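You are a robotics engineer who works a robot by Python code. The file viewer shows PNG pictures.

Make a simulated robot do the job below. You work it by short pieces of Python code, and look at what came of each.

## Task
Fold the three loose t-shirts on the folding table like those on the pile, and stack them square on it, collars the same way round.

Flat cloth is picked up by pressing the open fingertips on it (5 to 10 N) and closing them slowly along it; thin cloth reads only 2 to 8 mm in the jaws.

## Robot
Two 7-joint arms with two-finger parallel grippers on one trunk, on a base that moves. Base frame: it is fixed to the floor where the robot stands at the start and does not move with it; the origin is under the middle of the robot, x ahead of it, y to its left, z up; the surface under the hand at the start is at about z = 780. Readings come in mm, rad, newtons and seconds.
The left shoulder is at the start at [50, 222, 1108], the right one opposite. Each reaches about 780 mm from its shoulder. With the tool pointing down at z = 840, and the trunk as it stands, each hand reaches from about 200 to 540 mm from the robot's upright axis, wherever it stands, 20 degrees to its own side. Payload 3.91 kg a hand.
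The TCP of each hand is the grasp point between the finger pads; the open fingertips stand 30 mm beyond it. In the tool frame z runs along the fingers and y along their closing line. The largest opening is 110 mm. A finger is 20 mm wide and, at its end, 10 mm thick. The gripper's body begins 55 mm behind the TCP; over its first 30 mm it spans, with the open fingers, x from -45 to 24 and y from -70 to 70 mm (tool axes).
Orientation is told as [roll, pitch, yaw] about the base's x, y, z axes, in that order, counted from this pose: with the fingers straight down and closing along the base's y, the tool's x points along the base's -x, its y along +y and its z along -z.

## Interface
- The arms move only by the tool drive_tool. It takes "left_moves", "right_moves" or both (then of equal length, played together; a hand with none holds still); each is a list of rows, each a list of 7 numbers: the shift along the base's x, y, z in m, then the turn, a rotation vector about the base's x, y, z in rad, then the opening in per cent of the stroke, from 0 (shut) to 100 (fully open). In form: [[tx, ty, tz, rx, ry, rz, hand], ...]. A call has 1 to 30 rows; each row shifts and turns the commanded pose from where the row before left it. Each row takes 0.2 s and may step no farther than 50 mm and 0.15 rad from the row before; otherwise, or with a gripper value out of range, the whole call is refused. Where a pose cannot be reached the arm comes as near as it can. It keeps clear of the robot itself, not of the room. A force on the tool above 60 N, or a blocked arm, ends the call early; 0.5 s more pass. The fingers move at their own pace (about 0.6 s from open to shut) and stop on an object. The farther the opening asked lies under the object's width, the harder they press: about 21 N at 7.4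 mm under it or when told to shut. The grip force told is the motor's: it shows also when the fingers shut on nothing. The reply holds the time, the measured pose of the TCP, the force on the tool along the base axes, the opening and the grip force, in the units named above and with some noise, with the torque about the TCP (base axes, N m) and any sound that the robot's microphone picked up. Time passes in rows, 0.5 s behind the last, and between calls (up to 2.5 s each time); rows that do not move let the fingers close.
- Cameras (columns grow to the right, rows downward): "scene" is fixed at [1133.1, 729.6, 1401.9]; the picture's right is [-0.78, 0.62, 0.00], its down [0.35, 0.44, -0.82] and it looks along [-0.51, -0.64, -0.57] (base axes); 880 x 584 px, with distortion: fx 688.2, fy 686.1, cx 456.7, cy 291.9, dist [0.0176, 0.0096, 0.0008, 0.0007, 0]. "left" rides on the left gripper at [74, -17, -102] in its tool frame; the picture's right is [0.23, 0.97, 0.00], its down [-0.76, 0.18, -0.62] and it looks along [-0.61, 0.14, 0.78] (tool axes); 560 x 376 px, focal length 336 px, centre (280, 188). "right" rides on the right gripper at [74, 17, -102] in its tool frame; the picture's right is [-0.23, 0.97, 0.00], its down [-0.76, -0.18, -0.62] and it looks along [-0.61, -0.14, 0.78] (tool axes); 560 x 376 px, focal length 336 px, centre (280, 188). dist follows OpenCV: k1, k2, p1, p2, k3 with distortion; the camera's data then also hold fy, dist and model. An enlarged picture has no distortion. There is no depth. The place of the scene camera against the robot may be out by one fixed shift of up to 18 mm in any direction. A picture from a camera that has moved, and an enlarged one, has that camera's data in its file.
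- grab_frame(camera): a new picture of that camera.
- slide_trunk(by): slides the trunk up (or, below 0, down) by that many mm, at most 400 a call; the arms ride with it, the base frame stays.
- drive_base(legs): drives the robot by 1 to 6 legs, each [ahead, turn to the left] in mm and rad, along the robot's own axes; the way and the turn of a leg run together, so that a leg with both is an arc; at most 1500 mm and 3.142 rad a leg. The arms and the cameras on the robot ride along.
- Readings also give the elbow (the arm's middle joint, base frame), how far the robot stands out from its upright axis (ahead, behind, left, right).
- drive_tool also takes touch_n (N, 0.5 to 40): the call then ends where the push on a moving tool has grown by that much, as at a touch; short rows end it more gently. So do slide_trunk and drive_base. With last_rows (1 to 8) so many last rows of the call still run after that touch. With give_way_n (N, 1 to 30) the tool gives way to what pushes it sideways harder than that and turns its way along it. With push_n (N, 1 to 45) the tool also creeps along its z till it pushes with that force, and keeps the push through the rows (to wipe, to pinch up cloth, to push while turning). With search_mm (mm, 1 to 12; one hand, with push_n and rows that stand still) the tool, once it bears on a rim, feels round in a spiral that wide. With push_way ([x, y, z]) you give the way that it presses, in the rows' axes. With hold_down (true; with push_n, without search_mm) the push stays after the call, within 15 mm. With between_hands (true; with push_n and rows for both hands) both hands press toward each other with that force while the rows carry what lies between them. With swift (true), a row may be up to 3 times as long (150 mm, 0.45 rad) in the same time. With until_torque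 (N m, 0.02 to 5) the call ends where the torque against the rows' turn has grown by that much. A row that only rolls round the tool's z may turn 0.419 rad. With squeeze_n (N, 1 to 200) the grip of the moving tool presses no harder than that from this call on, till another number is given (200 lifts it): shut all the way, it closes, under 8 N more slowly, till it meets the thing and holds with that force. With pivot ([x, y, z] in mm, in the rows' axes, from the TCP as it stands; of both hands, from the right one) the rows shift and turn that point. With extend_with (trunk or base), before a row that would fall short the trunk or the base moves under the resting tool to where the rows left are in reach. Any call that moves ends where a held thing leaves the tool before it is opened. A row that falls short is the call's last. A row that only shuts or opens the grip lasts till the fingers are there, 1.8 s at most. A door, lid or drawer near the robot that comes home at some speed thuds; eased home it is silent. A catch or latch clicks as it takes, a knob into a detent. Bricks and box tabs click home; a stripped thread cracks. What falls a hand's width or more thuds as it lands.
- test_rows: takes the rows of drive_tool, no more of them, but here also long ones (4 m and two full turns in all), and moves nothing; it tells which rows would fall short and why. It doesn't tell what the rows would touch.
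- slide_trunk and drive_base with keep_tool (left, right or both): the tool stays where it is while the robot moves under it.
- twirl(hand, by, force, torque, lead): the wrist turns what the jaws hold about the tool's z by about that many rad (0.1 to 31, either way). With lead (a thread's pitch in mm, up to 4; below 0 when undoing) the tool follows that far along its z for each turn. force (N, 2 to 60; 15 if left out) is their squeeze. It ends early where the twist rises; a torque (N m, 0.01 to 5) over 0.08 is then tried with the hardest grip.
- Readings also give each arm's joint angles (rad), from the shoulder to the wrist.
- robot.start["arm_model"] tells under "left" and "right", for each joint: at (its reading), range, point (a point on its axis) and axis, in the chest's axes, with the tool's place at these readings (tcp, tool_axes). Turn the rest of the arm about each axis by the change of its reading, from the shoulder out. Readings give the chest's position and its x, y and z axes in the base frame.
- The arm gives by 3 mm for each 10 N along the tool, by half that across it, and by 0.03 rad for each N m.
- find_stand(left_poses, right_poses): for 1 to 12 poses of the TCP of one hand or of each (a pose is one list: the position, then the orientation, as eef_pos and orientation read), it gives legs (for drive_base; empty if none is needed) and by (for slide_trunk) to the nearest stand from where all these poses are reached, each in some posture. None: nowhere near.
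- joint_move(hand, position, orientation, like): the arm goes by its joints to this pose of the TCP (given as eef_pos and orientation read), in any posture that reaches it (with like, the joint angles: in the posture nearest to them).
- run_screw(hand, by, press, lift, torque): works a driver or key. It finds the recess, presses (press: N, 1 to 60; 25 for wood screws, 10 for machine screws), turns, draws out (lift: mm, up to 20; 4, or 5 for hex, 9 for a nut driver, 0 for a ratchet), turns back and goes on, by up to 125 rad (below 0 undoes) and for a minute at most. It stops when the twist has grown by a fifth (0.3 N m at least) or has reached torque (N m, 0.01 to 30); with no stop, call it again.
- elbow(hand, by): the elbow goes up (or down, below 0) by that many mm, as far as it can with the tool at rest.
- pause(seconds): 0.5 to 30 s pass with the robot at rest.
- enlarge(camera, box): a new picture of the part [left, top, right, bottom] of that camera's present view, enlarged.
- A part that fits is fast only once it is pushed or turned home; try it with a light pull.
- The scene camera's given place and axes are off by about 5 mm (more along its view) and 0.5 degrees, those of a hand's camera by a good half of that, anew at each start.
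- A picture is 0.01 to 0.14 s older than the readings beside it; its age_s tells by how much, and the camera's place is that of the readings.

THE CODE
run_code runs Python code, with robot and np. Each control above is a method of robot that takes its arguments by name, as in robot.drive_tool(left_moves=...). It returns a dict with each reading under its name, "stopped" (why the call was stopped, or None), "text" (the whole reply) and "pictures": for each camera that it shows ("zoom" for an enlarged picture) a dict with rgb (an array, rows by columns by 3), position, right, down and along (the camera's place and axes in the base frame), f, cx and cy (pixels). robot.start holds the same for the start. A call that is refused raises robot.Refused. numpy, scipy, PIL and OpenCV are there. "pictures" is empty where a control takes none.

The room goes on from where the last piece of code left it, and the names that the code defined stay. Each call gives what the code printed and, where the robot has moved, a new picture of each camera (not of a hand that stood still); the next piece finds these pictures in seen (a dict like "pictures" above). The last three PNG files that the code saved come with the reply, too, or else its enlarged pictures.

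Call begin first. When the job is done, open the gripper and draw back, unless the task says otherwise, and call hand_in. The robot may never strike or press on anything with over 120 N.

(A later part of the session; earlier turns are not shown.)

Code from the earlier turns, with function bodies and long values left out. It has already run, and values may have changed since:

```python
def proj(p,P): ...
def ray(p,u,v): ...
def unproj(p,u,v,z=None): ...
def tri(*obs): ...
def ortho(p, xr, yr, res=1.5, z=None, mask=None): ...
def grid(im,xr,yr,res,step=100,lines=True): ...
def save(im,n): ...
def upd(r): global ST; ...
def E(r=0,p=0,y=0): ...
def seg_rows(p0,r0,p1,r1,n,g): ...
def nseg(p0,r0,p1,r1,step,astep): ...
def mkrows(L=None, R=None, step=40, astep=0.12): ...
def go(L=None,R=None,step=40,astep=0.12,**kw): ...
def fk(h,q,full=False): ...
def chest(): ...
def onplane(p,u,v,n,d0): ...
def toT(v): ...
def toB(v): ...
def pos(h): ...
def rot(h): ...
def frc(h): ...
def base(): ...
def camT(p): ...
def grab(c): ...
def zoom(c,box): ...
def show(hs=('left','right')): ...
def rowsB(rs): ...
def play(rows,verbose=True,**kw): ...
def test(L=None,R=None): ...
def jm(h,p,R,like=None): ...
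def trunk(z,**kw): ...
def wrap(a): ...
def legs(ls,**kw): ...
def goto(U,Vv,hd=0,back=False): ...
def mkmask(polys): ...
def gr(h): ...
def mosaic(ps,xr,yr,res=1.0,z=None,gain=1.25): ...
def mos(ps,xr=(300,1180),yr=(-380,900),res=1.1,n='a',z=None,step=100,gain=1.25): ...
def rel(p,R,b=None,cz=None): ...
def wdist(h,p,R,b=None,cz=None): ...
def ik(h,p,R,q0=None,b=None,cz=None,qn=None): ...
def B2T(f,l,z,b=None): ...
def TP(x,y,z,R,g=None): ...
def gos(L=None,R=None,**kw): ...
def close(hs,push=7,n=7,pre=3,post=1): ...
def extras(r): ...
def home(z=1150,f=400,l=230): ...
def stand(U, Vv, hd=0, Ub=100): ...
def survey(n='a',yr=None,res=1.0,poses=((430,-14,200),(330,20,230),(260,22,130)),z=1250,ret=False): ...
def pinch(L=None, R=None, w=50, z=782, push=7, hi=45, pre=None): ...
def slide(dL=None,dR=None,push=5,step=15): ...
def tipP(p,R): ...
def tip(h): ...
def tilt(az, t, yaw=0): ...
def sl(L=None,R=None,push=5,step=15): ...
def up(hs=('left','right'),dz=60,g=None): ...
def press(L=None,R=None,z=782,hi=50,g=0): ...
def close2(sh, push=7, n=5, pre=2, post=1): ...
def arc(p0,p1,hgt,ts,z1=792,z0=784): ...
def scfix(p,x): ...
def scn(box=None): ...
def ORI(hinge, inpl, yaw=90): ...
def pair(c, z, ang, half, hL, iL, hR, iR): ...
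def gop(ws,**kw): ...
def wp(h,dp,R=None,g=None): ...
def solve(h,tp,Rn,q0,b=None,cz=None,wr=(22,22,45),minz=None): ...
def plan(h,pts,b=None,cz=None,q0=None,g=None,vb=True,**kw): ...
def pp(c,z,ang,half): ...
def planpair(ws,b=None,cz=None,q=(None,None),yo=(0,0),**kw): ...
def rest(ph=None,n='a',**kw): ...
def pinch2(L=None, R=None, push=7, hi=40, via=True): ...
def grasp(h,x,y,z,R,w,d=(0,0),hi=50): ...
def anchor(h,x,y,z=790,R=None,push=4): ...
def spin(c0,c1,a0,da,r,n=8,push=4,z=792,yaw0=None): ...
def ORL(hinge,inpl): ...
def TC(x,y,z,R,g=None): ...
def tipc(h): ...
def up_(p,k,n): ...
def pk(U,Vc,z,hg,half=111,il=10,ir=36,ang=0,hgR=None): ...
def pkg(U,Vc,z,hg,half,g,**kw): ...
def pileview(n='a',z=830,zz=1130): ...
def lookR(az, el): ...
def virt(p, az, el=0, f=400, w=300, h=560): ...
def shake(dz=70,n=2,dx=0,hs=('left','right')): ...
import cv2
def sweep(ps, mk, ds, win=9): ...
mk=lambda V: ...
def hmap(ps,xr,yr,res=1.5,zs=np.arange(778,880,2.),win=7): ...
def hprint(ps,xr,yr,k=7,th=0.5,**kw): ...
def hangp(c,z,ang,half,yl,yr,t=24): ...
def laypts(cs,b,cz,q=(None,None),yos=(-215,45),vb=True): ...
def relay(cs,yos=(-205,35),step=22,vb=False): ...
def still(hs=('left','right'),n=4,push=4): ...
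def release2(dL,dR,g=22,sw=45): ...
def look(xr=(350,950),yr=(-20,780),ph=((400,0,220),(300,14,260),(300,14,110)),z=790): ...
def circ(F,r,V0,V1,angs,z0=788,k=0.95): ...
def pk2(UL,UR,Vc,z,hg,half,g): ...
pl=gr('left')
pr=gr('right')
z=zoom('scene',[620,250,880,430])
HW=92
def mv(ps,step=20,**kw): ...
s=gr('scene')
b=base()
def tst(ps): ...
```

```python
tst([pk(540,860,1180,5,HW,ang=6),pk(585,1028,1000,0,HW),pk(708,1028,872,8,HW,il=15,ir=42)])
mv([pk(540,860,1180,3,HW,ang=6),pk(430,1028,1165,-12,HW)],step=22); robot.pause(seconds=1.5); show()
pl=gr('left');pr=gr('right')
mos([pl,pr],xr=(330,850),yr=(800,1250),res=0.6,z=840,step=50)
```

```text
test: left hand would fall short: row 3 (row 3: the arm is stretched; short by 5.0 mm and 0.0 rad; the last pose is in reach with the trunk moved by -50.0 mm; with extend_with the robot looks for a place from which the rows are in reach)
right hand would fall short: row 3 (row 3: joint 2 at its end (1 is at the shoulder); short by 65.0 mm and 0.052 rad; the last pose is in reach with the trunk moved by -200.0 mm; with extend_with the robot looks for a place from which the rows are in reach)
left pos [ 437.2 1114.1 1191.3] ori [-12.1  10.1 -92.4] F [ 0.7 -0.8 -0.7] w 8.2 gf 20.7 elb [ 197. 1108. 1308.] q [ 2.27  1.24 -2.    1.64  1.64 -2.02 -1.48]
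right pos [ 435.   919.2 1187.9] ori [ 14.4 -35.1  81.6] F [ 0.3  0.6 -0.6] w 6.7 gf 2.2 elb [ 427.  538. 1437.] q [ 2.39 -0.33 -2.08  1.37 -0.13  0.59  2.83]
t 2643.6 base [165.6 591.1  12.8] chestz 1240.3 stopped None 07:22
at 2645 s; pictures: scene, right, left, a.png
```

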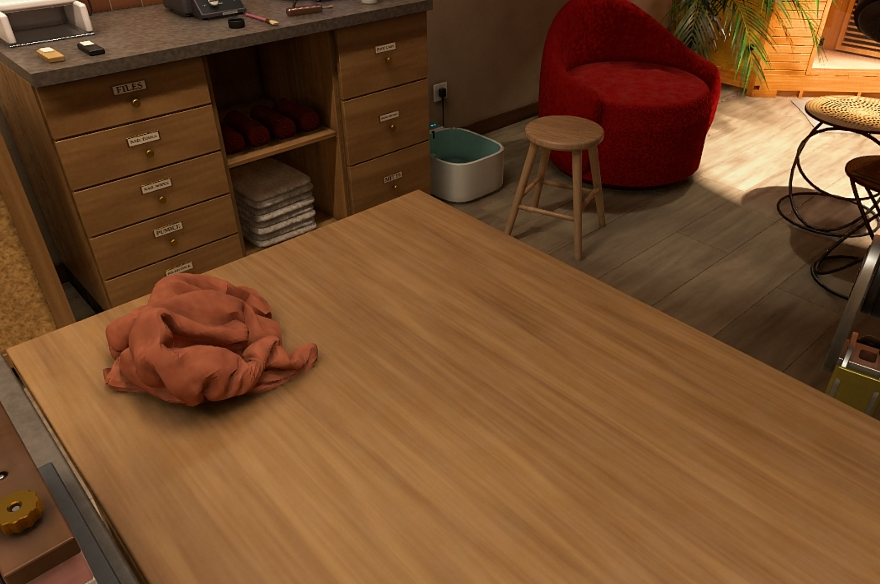

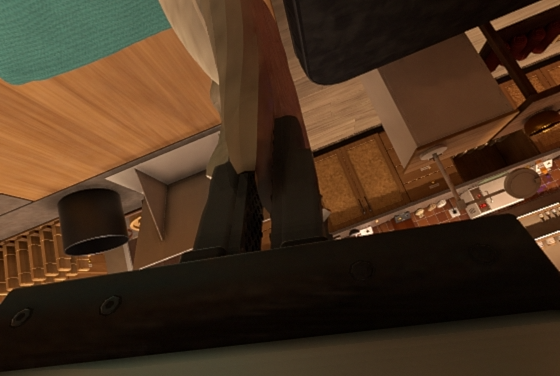

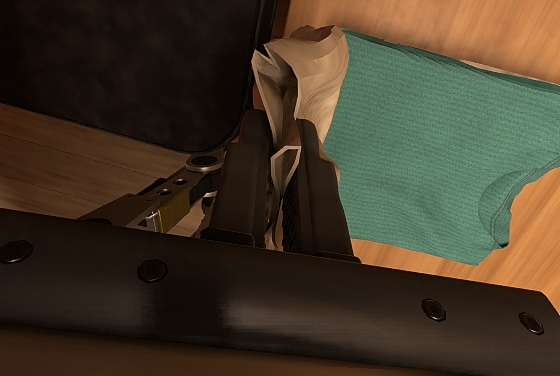

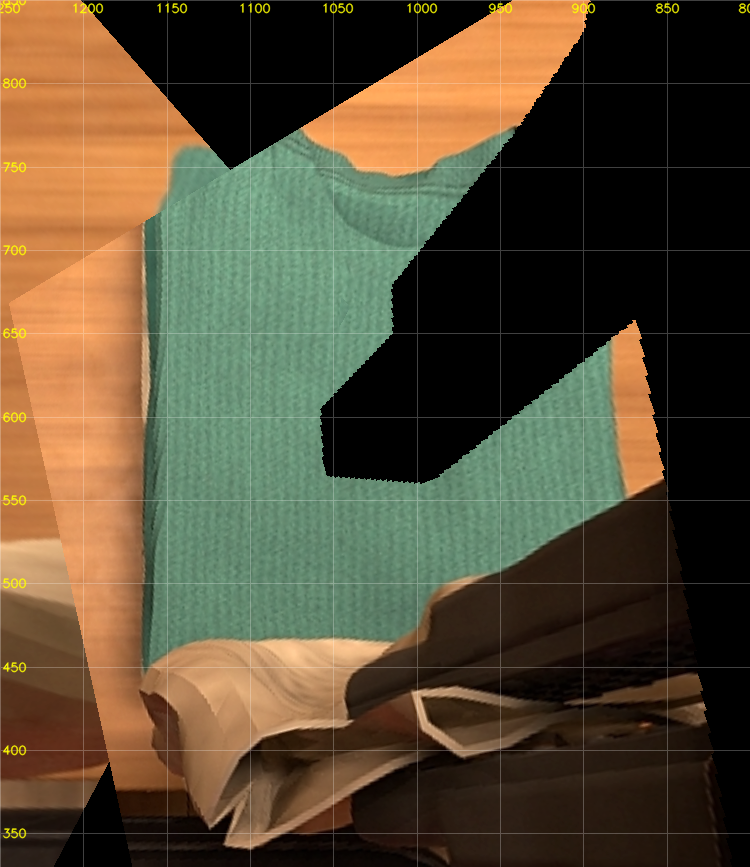

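```python
mv([pk(436,1028,1122,-12,HW),pk(470,1028,1100,-12,HW),pk(530,1028,1055,-8,HW),pk(585,1028,1002,0,HW)],step=12); show()
pl=gr('left');pr=gr('right')
mos([pl,pr],xr=(330,850),yr=(800,1250),res=0.6,z=845,step=50)
```

```text
left pos [ 586.7 1112.3 1034.5] ori [ -0.1   9.8 -89.7] F [ 0.2  0.3 -0.1] w 8.2 gf 20.4 elb [ 300. 1080. 1278.] q [ 1.83  0.92 -2.06  1.26  1.64 -1.37 -1.47]
right pos [ 584.6  917.5 1028.6] ori [  0.1 -36.2  89.8] F [-0.1  0.2 -0.4] w 6.8 gf 1.9 elb [ 495.  555. 1301.] q [ 1.85 -0.36 -2.29  0.99 -0.49  0.52  2.61]
t 2650.0 base [165.6 591.1  12.8] chestz 1238.2 stopped None 07:24
at 2650 s; pictures: scene, right, left, a.png
```

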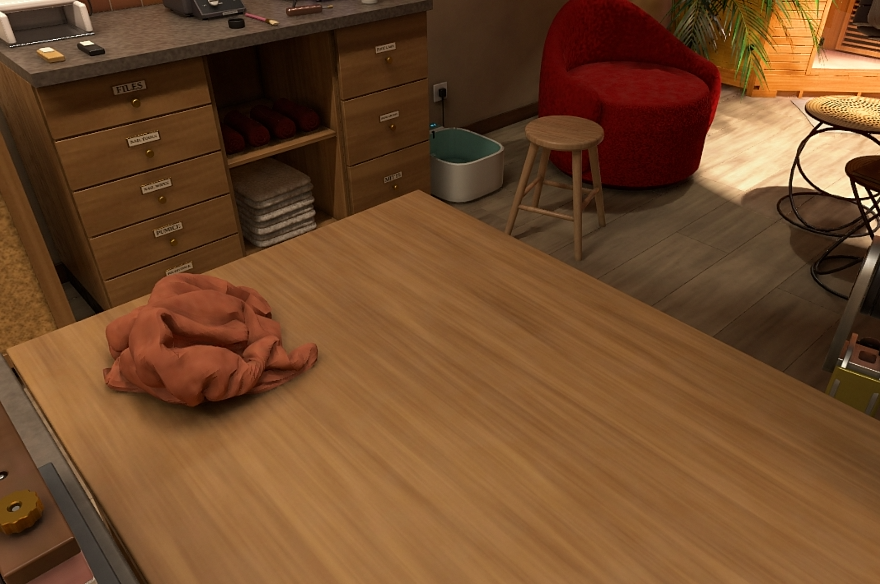

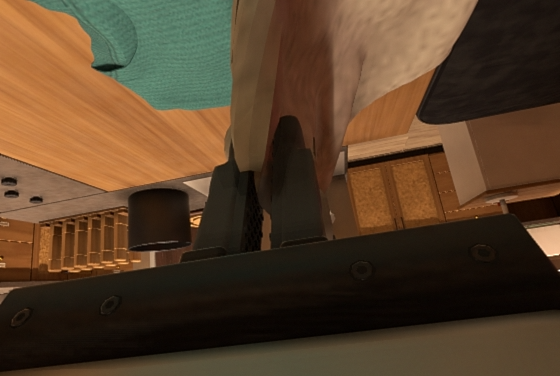

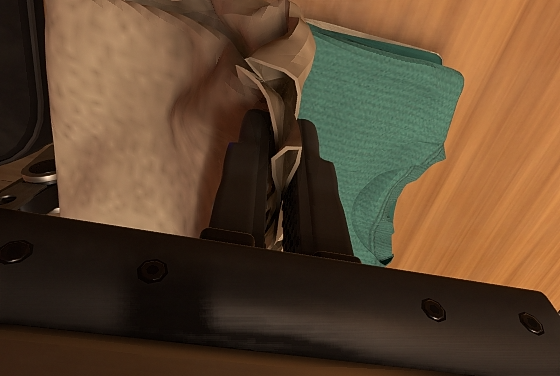

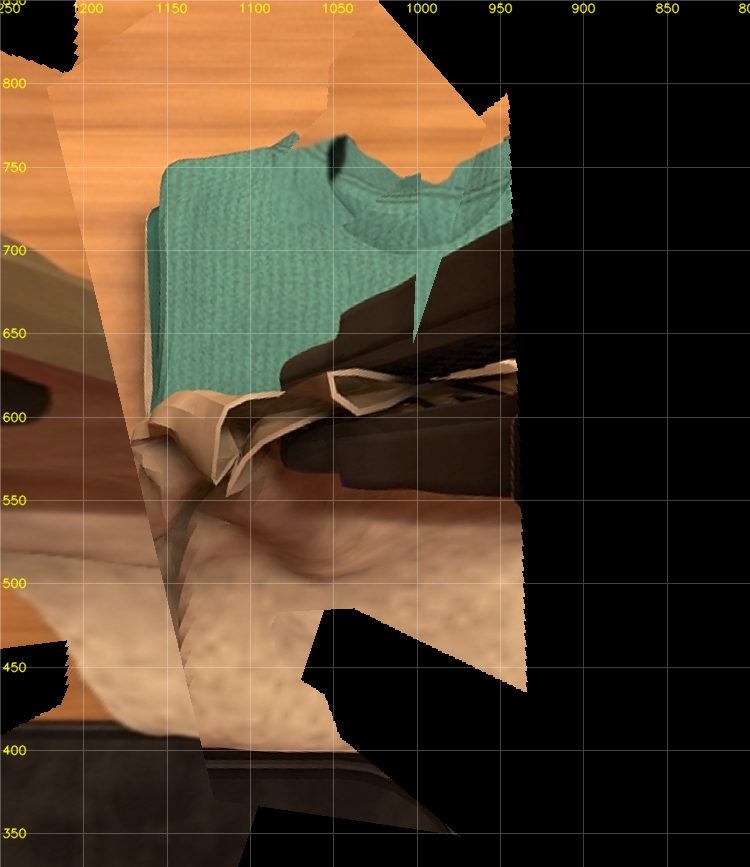

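```python
trunk(1050,keep_tool='both')
mv([pk(645,1028,940,5,HW,il=12,ir=38),pk(686,1028,895,8,HW,il=15,ir=41)],step=12); show()
pl=gr('left');pr=gr('right')
mos([pl,pr],xr=(330,850),yr=(800,1250),res=0.6,z=860,step=50)
tst([pk(708,1028,874,8,HW,il=15,ir=42),pkg(710,1028,874,14,HW,0,il=15,ir=42),pkg(718,1028,874,18,HW,22,il=15,ir=42),pkg(741,1028,882,28,HW,40,il=15,ir=42),pkg(781,1028,889,36,HW,45,il=15,ir=42)])
```

```text
left pos [ 680.8 1110.7  922.4] ori [  8.3  14.8 -88.3] F [-0.3  1.2  0. ] w 8.2 gf 20.1 elb [ 369. 1025. 1110.] q [ 1.85  0.63 -2.    0.85  1.66 -1.38 -1.59]
right pos [681.1 916.9 915.9] ori [-10.5 -40.3  97.1] F [-0.5  0.2  0. ] w 7.2 gf 3.7 elb [ 507.  555. 1095.] q [ 1.77 -0.33 -2.12  0.6  -0.58  0.75  2.38]
t 2657.4 base [165.6 591.1  12.8] chestz 1050.5 stopped None 07:27
  test: every row is in reach
at 2658 s; pictures: scene, right, left, a.png
```

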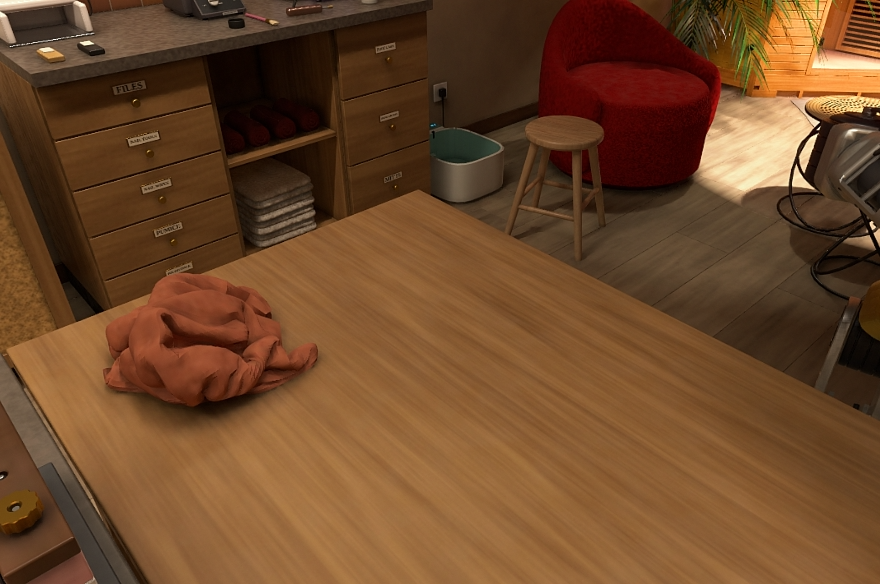

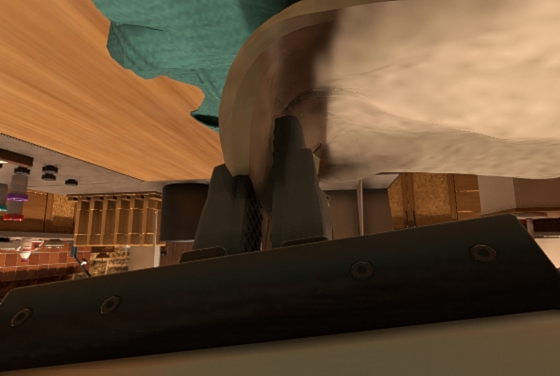

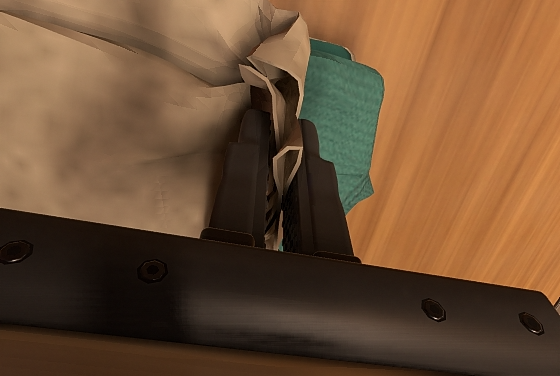

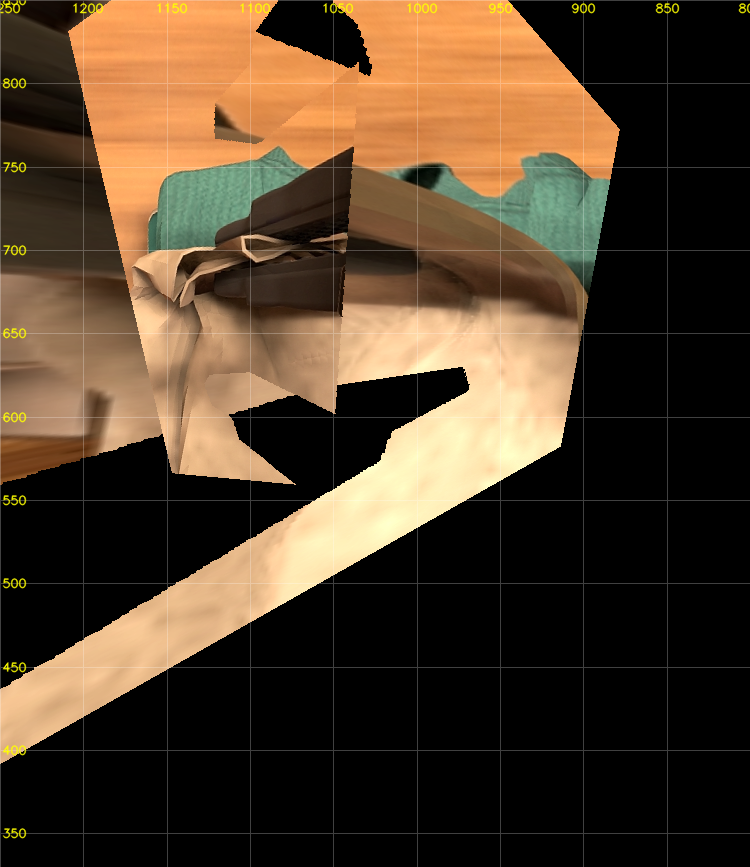

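```python
kw=dict(il=15,ir=42)
mv([pk(708,1028,872,8,HW,**kw)],step=10)
mv([pkg(710,1028,870,14,HW,0,**kw),pkg(718,1028,870,18,HW,22,**kw),pkg(741,1028,878,28,HW,40,**kw),pkg(781,1028,885,36,HW,45,**kw)],step=10)
mv([pkg(783,1028,940,36,HW,45,**kw),pkg(700,1000,1010,25,HW+10,60,**kw)],step=25)
show()
```

```text
left pos [ 688.1 1094.3 1036.5] ori [ 26.1  13.5 -83.4] F [ 0.1 -0.   0. ] w 66.0 gf 0.1 elb [ 327. 1045. 1157.] q [ 2.11  0.74 -2.    1.07  1.64 -1.3  -1.43]
right pos [ 690.4  879.  1029.3] ori [-32.  -37.1 110.6] F [0.2 0.2 0. ] w 65.6 gf 0.1 elb [ 533.  482. 1123.] q [ 1.85 -0.06 -1.62  1.01 -1.46  0.85  2.75]
t 2664.5 base [165.6 591.1  12.8] chestz 1042.9 stopped None 07:30
at 2664 s; pictures: scene, right, left
```

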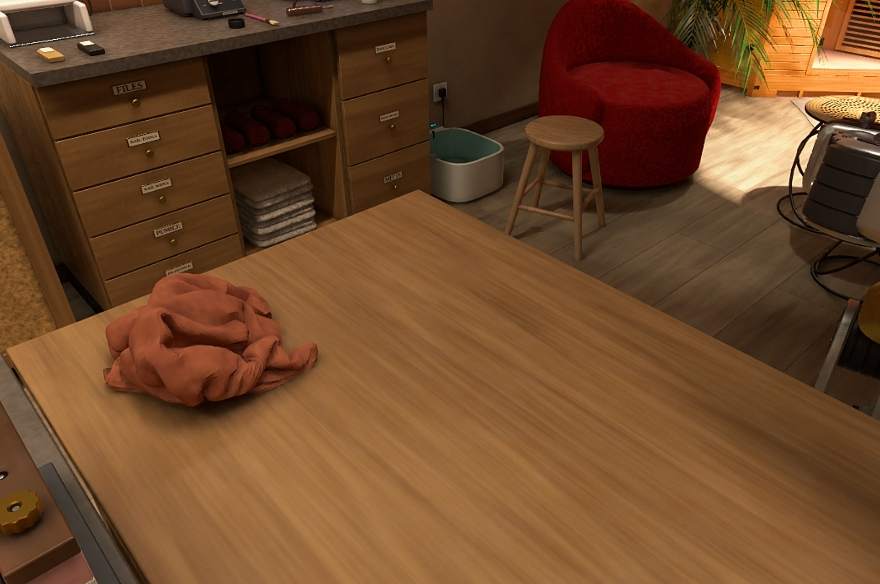

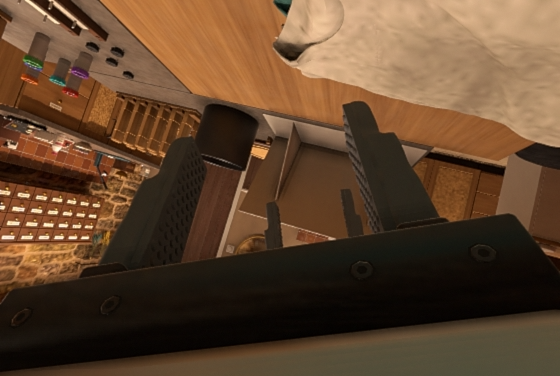

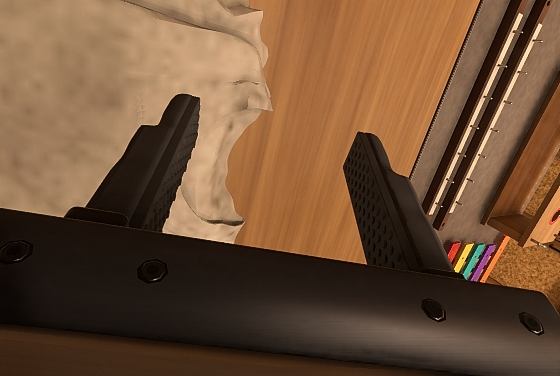

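```python
trunk(1200)
gos(R=[(np.array([560,640,1150.]),E(0,0,45),100)],L=[(np.array([600,1060,1170.]),E(0,-10,-45),100)])
def pilemap(z=860,zz=1160):
    gos(L=[(np.array([520,1040,zz]),E(0,-14,0),100)]); a=gr('left')
    gos(L=[(np.array([430,1020,zz]),E(0,8,0),100)]); b=gr('left')
    gos(L=[(np.array([420,1020,zz]),E(0,22,0),100)]); c=gr('left')
    mos([a,b,c],xr=(330,850),yr=(800,1250),res=0.6,z=z,step=50,gain=1.0); return [a,b,c]
PW=pilemap()
```

```text
NOT MOVED right hand would fall short: row 1 (row 1: joint 3, 7 at its end (1 is at the shoulder); short by 60.0 mm and 0.297 rad; another posture of the arm reaches the last pose; with extend_with the robot looks for a place from which the rows are in reach)
Traceback (most recent call last):
  File "code274", line 2, in <module>
    gos(R=[(np.array([560,640,1150.]),E(0,0,45),100)],L=[(np.array([600,1060,1170.]),E(0,-10,-45),100)])
    ~~~^^^^^^^^^^^^^^^^^^^^^^^^^^^^^^^^^^^^^^^^^^^^^^^^^^^^^^^^^^^^^^^^^^^^^^^^^^^^^^^^^^^^^^^^^^^^^^^^^
  File "code26", line 8, in gos
    print('NOT MOVED',r['text']); raise RuntimeError('reach')
                                  ^^^^^^^^^^^^^^^^^^^^^^^^^^^
RuntimeError: reach
at 2667 s; pictures: scene, right, left
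```

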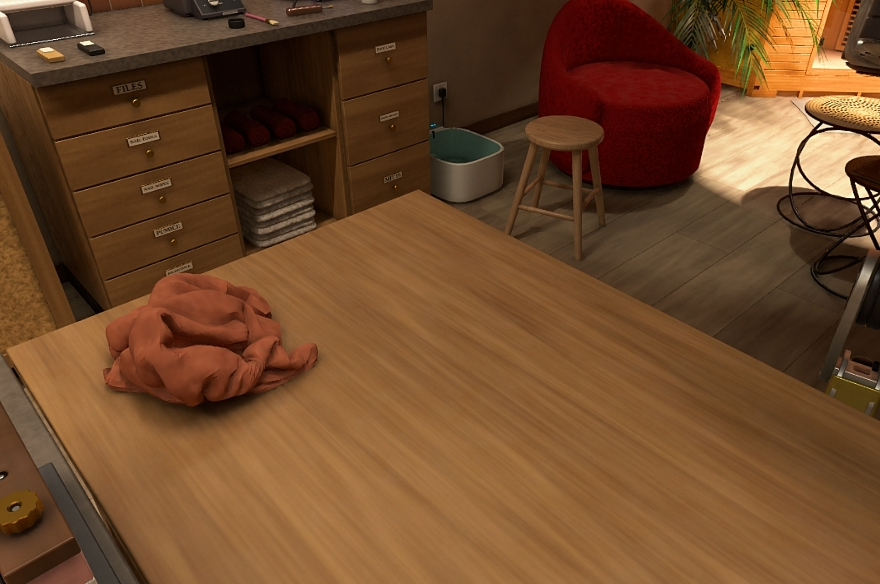

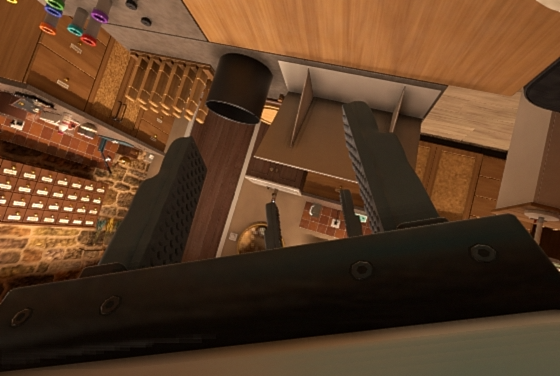

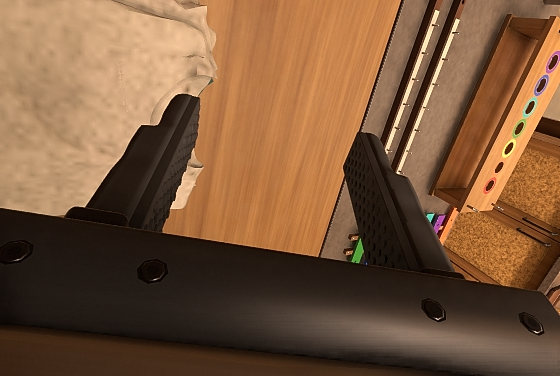

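```python
gos(R=[(np.array([640,650,1190.]),rot('right'),100)])
show()
```

```text
left pos [ 687.8 1094.9 1193.3] ori [ 26.1  13.5 -83.5] F [ 0.6 -0.2 -1.3] w 66.0 gf 0.0 elb [ 325. 1038. 1315.] q [ 2.12  0.73 -2.03  1.07  1.66 -1.29 -1.44]
right pos [ 639.4  649.2 1189.6] ori [-32.  -37.1 110.8] F [ 0.4 -0.8  0.2] w 109.8 gf 0.0 elb [ 513.  242. 1284.] q [ 1.96  0.76 -1.63  1.93 -1.49  0.87  2.88]
t 2669.1 base [165.6 591.1  12.8] chestz 1200.5 stopped None 07:30
at 2669 s; pictures: scene, right
```

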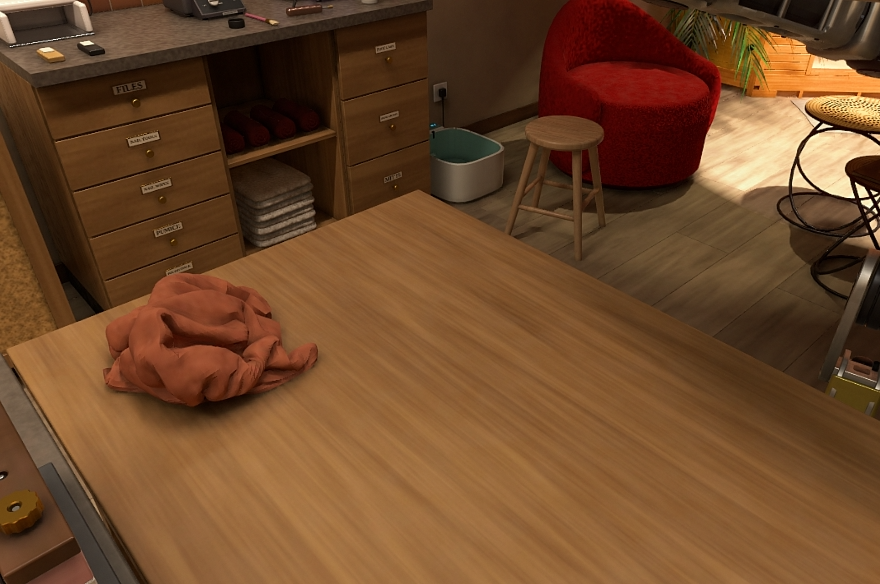

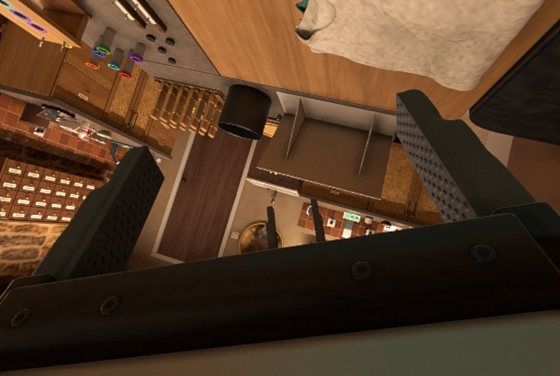

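```python
jm('right',B2T(400,-230,1170),E(0,0,13),like=[2.4,0.9,-1.9,1.9,2.2,-1.7,0.95])
gos(L=[(np.array([600,1060,1170.]),E(0,-10,-45),100)])
def pilemap(z=860,zz=1160):
    gos(L=[(np.array([520,1040,zz]),E(0,-14,0),100)]); a=gr('left')
    gos(L=[(np.array([430,1020,zz]),E(0,8,0),100)]); b=gr('left')
    gos(L=[(np.array([420,1020,zz]),E(0,22,0),100)]); c=gr('left')
    mos([a,b,c],xr=(330,850),yr=(800,1250),res=0.6,z=z,step=50,gain=1.0); return [a,b,c]
PW=pilemap(); show()
```

```text
left pos [ 418.5 1020.6 1159.9] ori [-0.2 21.7  0.1] F [ 0.6  0.6 -0.2] w 109.9 gf 0.1 elb [ 212. 1091. 1308.] q [ 2.44  1.1  -2.23  1.74  2.08 -2.01  0.35]
right pos [ 607.   454.8 1171.1] ori [ 0.1 -0.1 12.9] F [0.2 0.2 0.3] w 109.8 gf 0.0 elb [ 467.  208. 1321.] q [ 2.25  0.89 -1.88  1.84  2.03 -1.68  0.91]
t 2680.3 base [165.6 591.1  12.8] chestz 1200.7 stopped None 07:31
at 2680 s; pictures: scene, right, left, a.png
```

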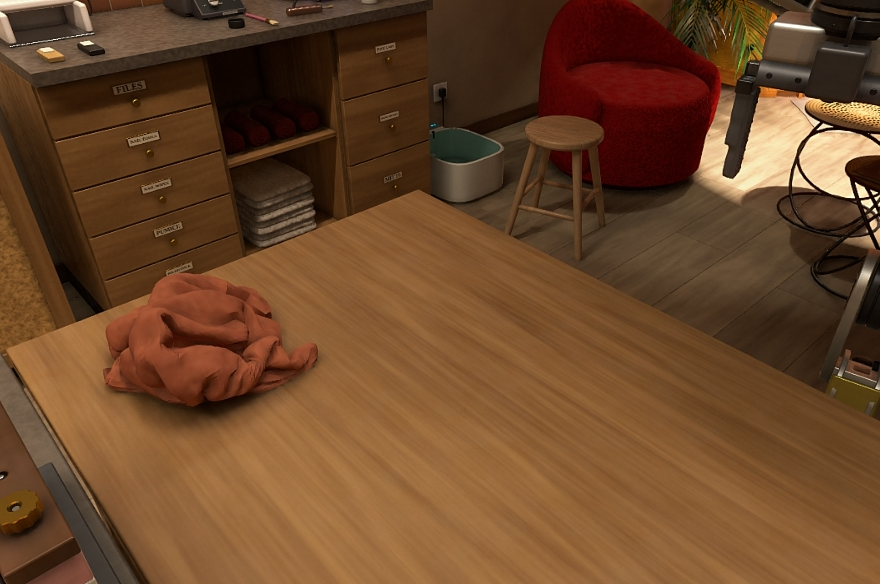

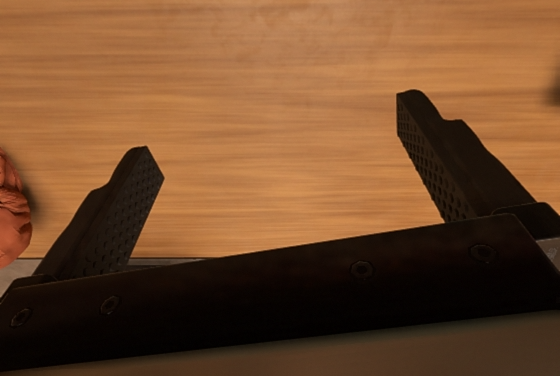

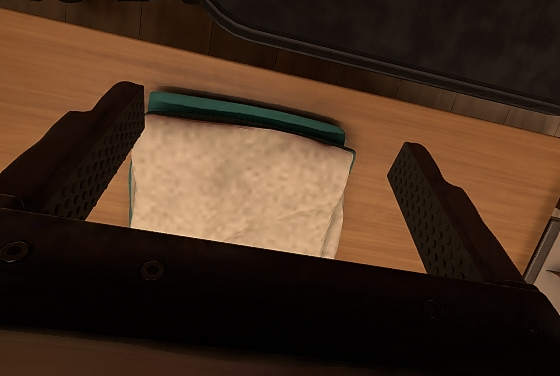

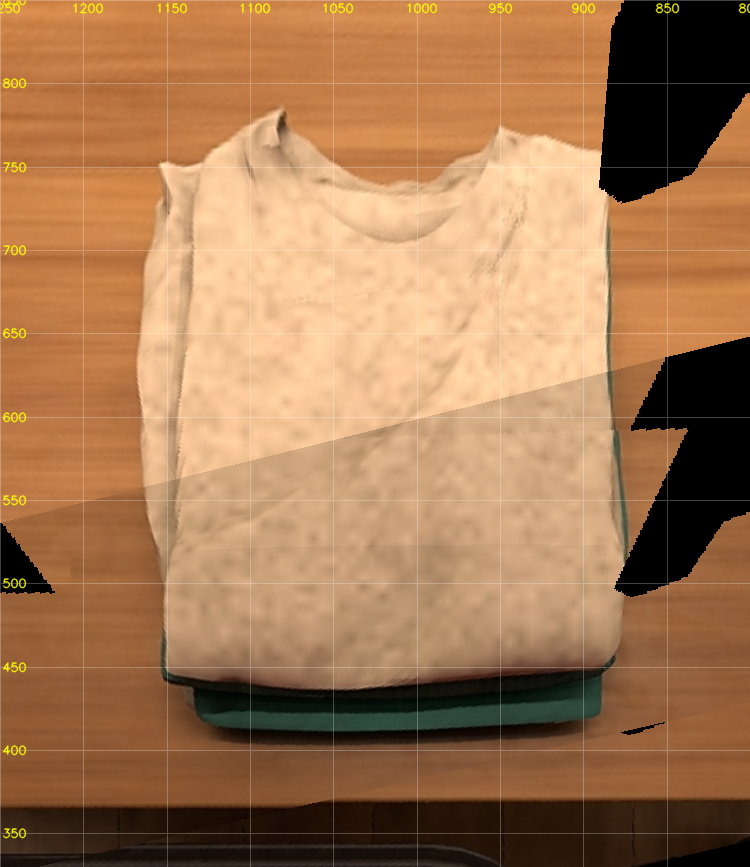

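```python
gos(L=[(np.array([520,960,1080.]),E(0,-4,0),100)]); a=gr('left')
gos(L=[(np.array([520,1060,1080.]),E(0,-4,0),100)]); b=gr('left')
hprint([a,b],(520,780),(870,1170),k=13,zs=np.arange(780,920,2.))
gos(R=[(np.array([590,600,900.]),tilt(90,35,90),100)],L=[(np.array([480,1000,1150.]),E(0,0,0),100)]); show()
pr=gr('right'); save(np.rot90(pr['rgb'],2),'b')
```

```text
780  876  878  880  878  916  900  900  814  850  822  896  896  856  850  844    .
760  888  894  894  868  878  862  848  842  840  842  850  868  868  864    .    .
741  904  862  870  878  868  868  860  852  858  860  860  870  866  878    .    .
721  838  860  866  866  864  866  870  870  842  868  870  872  868  860    .    .
702    .    .  870  866  866  862  870  868  866  872  874  864  868    .    .    .
682    .  818    .  866  866  866  866  866  888  864  862  862  872    .    .    .
663    .  810    .    .  866  868  868  866  868  870  866    .    .    .    .    .
643  780    .    .  884  862  874  872  870  870  872  874    .    .  780    .    .
624  860    .    .    .  876  874  872  870  872  874  880  822  858  788    .  858
604  862    .    .    .  876  876  874  870  874  882  886    .    .    .    .  862
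585  860  868  874  876  876  870  872  804  878  886  890  884  878  872  870  864
565  858  868  876    .  874  796  870  878  880  886  894  888  884  876  874    .
546  860  868  876  878  876  878  876  878  880  888  892    .    .    .    .    .
526    .  868  876  880  886  876  874  876  882    .    .    .    .    .    .    .
    1170 1150 1131 1112 1092 1072 1053 1034 1014  994  975  956  936  916  897  878
left pos [ 481.4 1000.3 1150.6] ori [-0.1  0.1  0.1] F [ 0.5  0.2 -0.4] w 109.9 gf 0.2 elb [ 210. 1095. 1295.] q [ 2.35  1.13 -2.08  1.82  1.93 -1.71  0.4 ]
right pos [590.1 600.6 898.9] ori [ -0.2 -35.4  90.4] F [-0.6  1.3  0.5] w 109.8 gf 0.0 elb [ 521.  236. 1174.] q [ 1.48  0.8  -1.96  1.9   1.56 -0.57 -0.34]
t 2686.4 base [165.6 591.1  12.8] chestz 1199.9 stopped None 07:31
at 2686 s; pictures: scene, right, left, b.png
```

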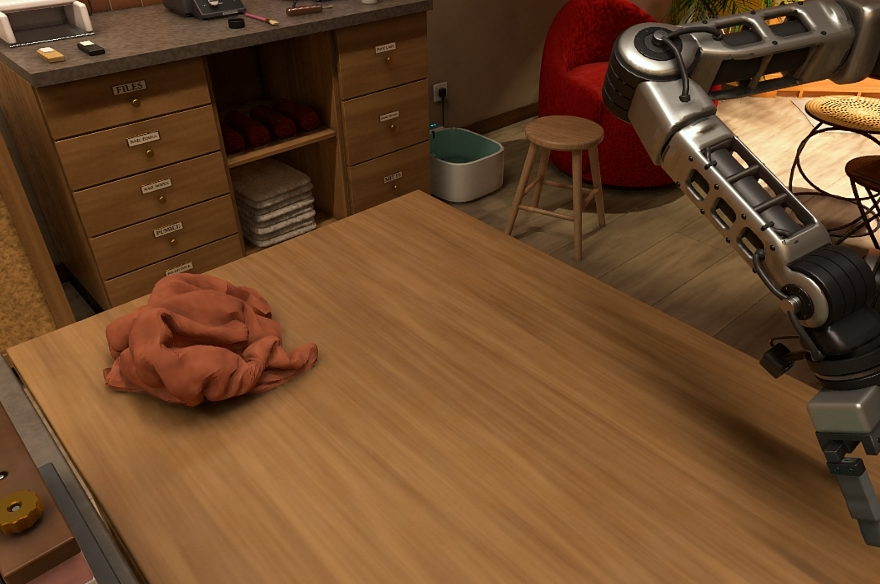

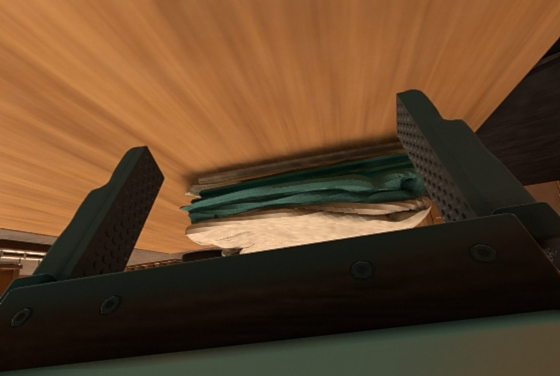

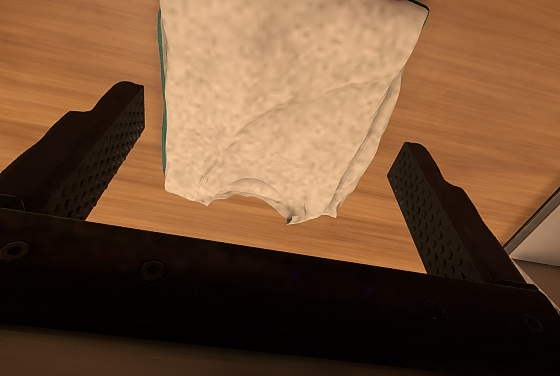

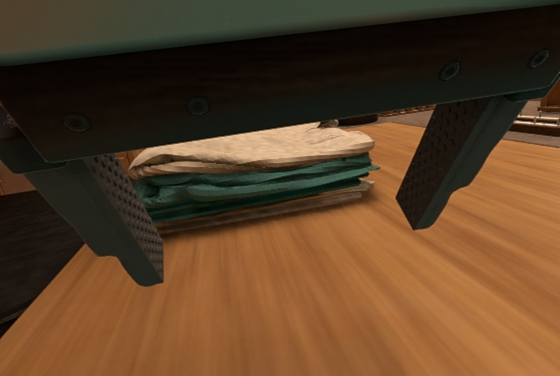

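```python
gos(R=[(np.array([590,520,1050.]),tilt(90,10,45),100)])
home(1170,f=330)
stand(200,-20,0)
trunk(1240)
ps=survey(n='a',poses=((480,-25,200),(480,-25,60)),xr=(700,1150),yr=(-380,120),res=0.6,z=820)
z=zoom('scene',[80,250,340,430]); save(z['rgb'],'c')
```

```text
base [194.8 -16.1   0.7]
Traceback (most recent call last):
  File "code278", line 5, in <module>
    ps=survey(n='a',poses=((480,-25,200),(480,-25,60)),xr=(700,1150),yr=(-380,120),res=0.6,z=820)
TypeError: survey() got an unexpected keyword argument 'xr'. Did you mean 'yr'?
at 2705 s; pictures: scene, right, left
```

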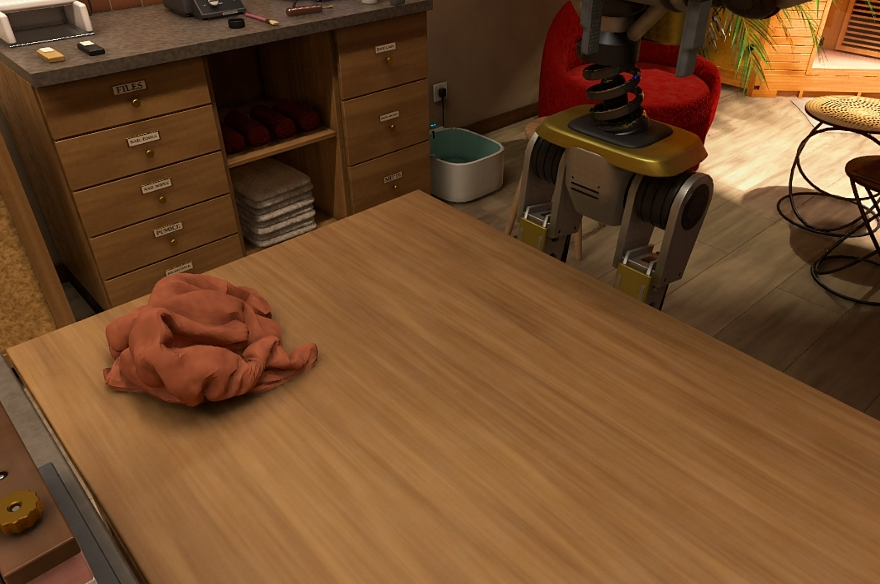

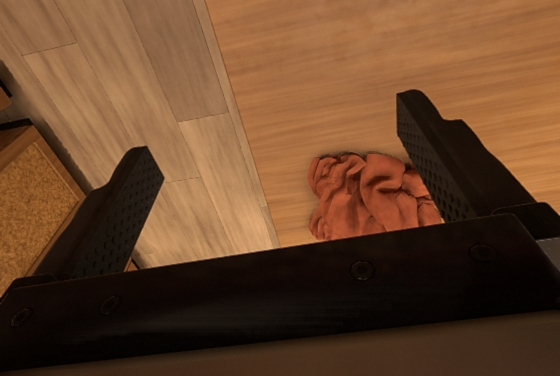

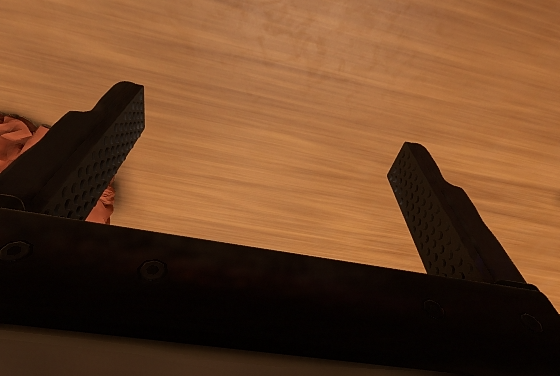

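```python
gos(R=[(np.array([820,-160,1120.]),E(0,-5,0),100)]); a=gr('right')
za=zoom('right',[130,0,430,230])
gos(R=[(np.array([780,-80,1000.]),E(0,-10,0),100)]); b=gr('right')
mos([a],xr=(750,1130),yr=(-360,40),res=0.45,z=820,step=50,gain=1.3)
z=zoom('scene',[80,250,340,430]); save(z['rgb'],'c')
```

```text
at 2709 s; pictures: scene, right, a.png, c.png
```

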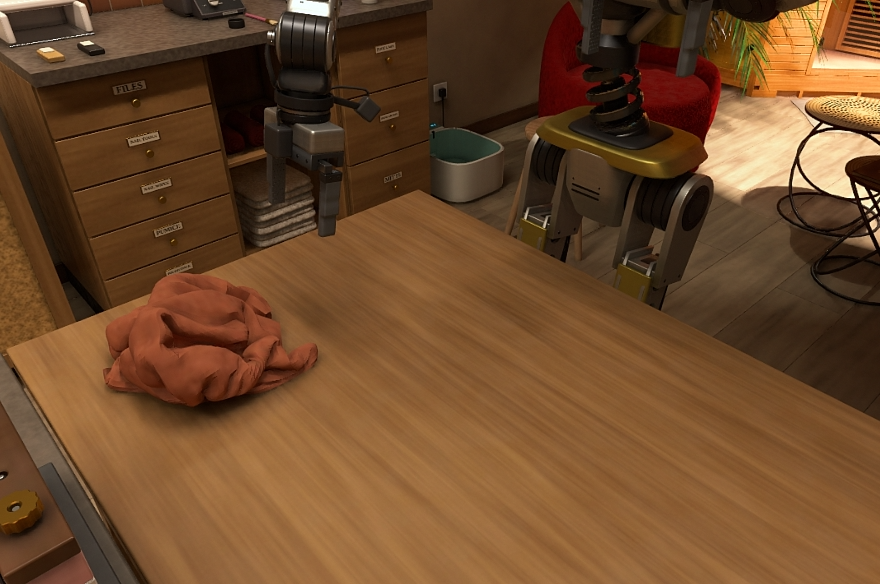

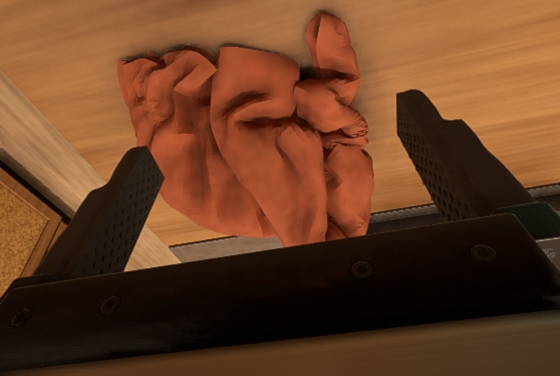

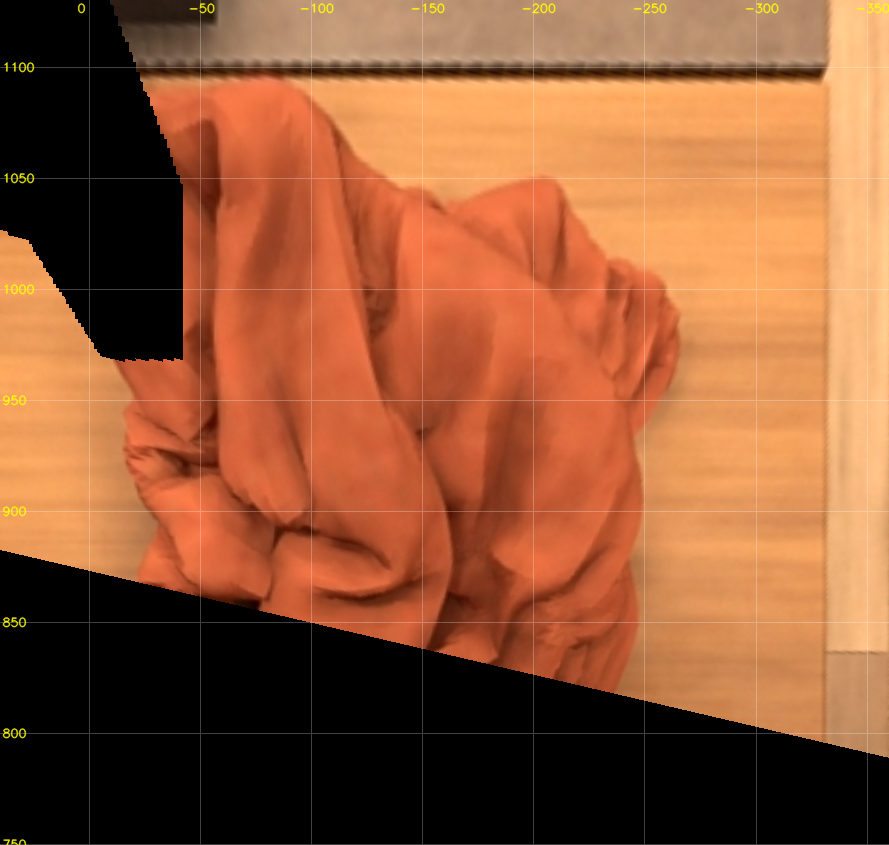

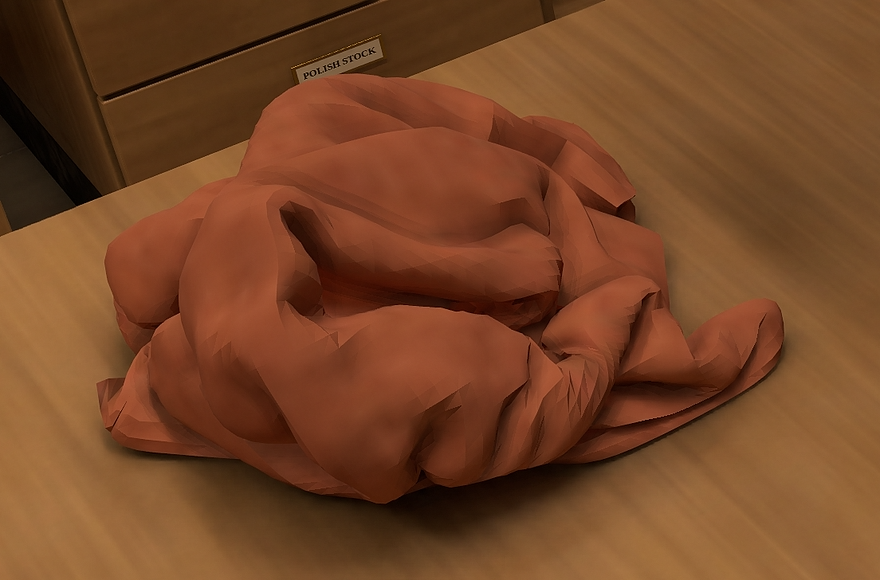

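```python
gos(R=[(np.array([740,-140,920.]),E(0,-15,0),100)]); a=gr('right')
gos(R=[(np.array([740,-80,920.]),E(0,-15,0),100)]); b=gr('right')
ims=[cv2.resize(np.rot90(np.clip(p['rgb']*1.3,0,255).astype(np.uint8),2),None,fx=1.8,fy=1.8,interpolation=cv2.INTER_CUBIC) for p in (a,b)]
save(np.vstack([i[200:] for i in ims]),'b')
hprint([a,b],(780,900),(-240,-20),k=7,zs=np.arange(778,920,2.))
```

```text
900    .    .  812  870  834  870  870  872  870  870  870  870  870  870  870  872  870  870  870  870  870
889    .    .  808  874  876  840  818  844  874  874  874  874  874  874  874  874  874  874  874  874  874
879    .    .    .  878  880  880  880  848  880  880  880  880  880  878  880  880  878  878  880  878  878
868    .    .    .  884  886  818  884  886  886  884  884  884  884  884  828  884  884  884  884  884  882
858    .    .    .    .  890  802  890  890  890  890  842  890  890  820  890  890  890  890  890  888    .
847    .  862    .    .  896  896  778  896  800  896  896  896  896  814  896  896  836  836  894    .    .
837    .    .    .    .  902  902  786  782  778  900  900  900  812  814  814  902  900  900  898    .    .
826  778  778    .    .  788  906  908  906  906  906  782  906  800  820  820  820  804  794  786  778    .
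816  788  786  782  786  790  910  912  912  912  912  912  792  804  796  788  782  812  796  788  784  778
805  778  862  794  794    .  916  912  916  918  916  916  918  916  802  798  794  822  802  798  792  786
795  790  780  866  862    .  786  912    .  888    .  810  780  780  778  808  804  782  810  806  780    .
784  802  784  870  866    .  902    .    .  896  866  820  790  790  818  816  812  802  814  778  778  784
     -20  -30  -41  -52  -62  -72  -83  -94 -104 -114 -125 -136 -146 -156 -167 -178 -188 -198 -209 -220 -230
at 2711 s; pictures: scene, right, b.png
```

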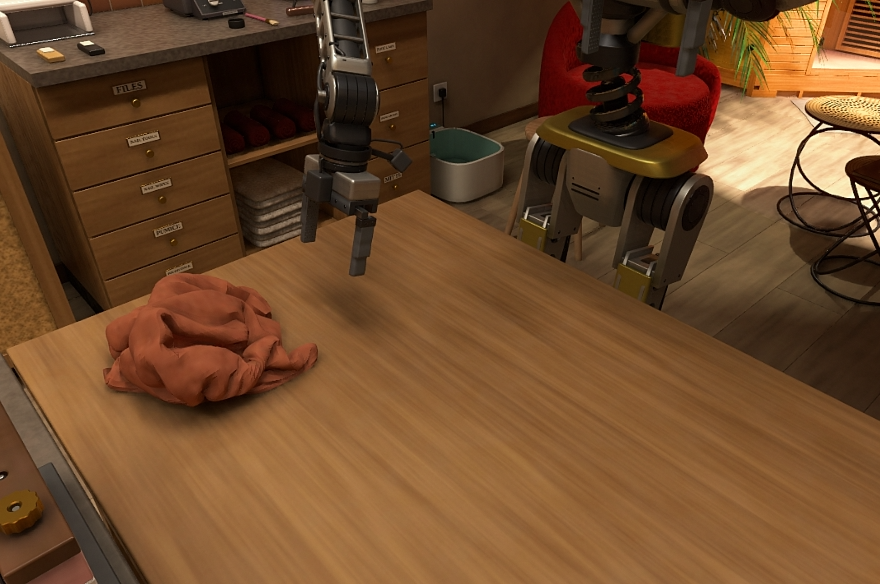

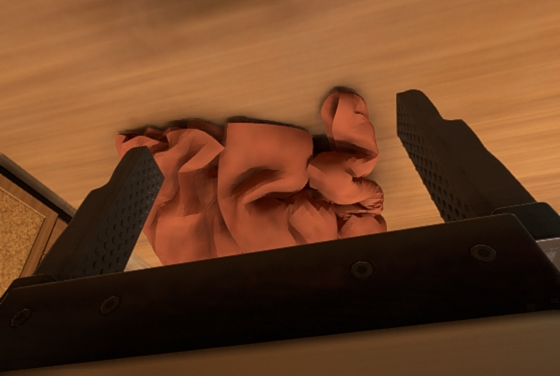

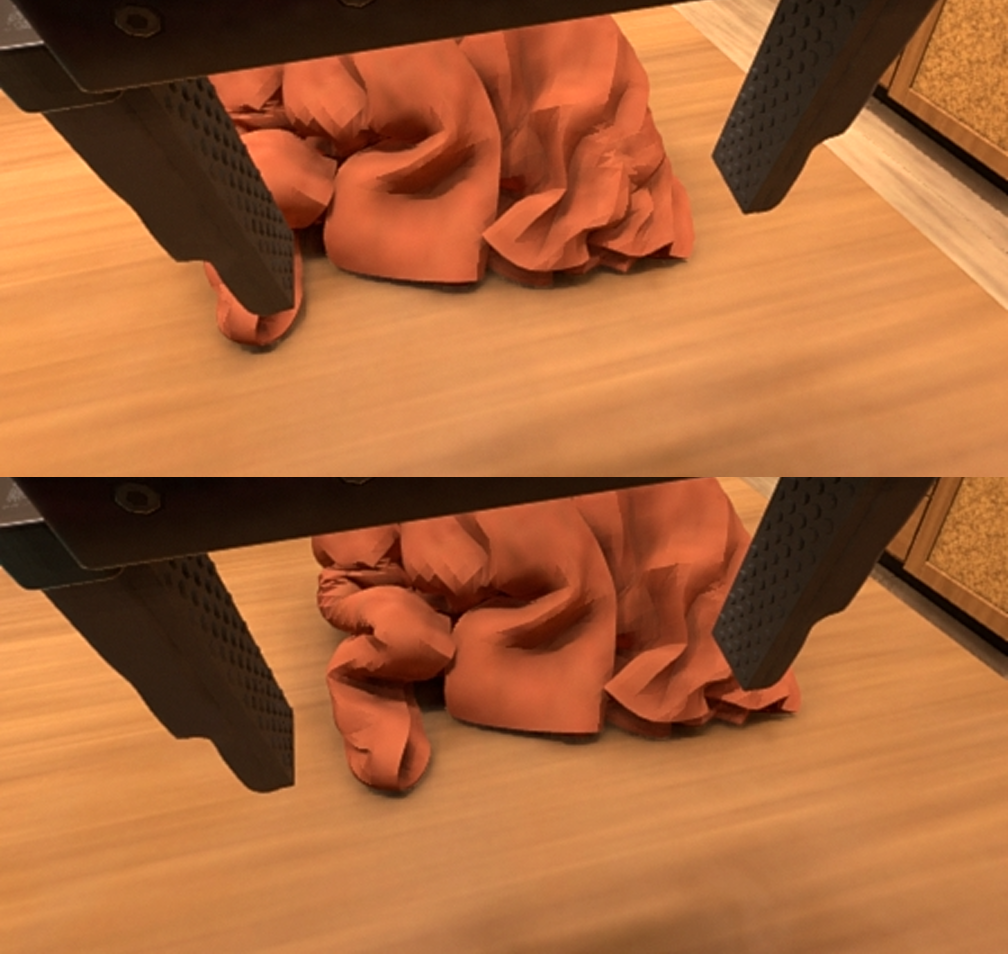

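```python
gos(R=[(np.array([700,-170,860.]),E(0,-30,0),100)]); a=gr('right')
z1=zoom('right',[140,60,420,250])
def big(p,g=1.4,rot=2): return np.rot90(np.clip(p['rgb']*g,0,255).astype(np.uint8),rot)
save(cv2.resize(big(a),None,fx=2,fy=2,interpolation=cv2.INTER_CUBIC),'a'); save(cv2.resize(big(z1),None,fx=2,fy=2,interpolation=cv2.INTER_CUBIC),'b')
```

```text
at 2712 s; pictures: scene, right, a.png, b.png
```

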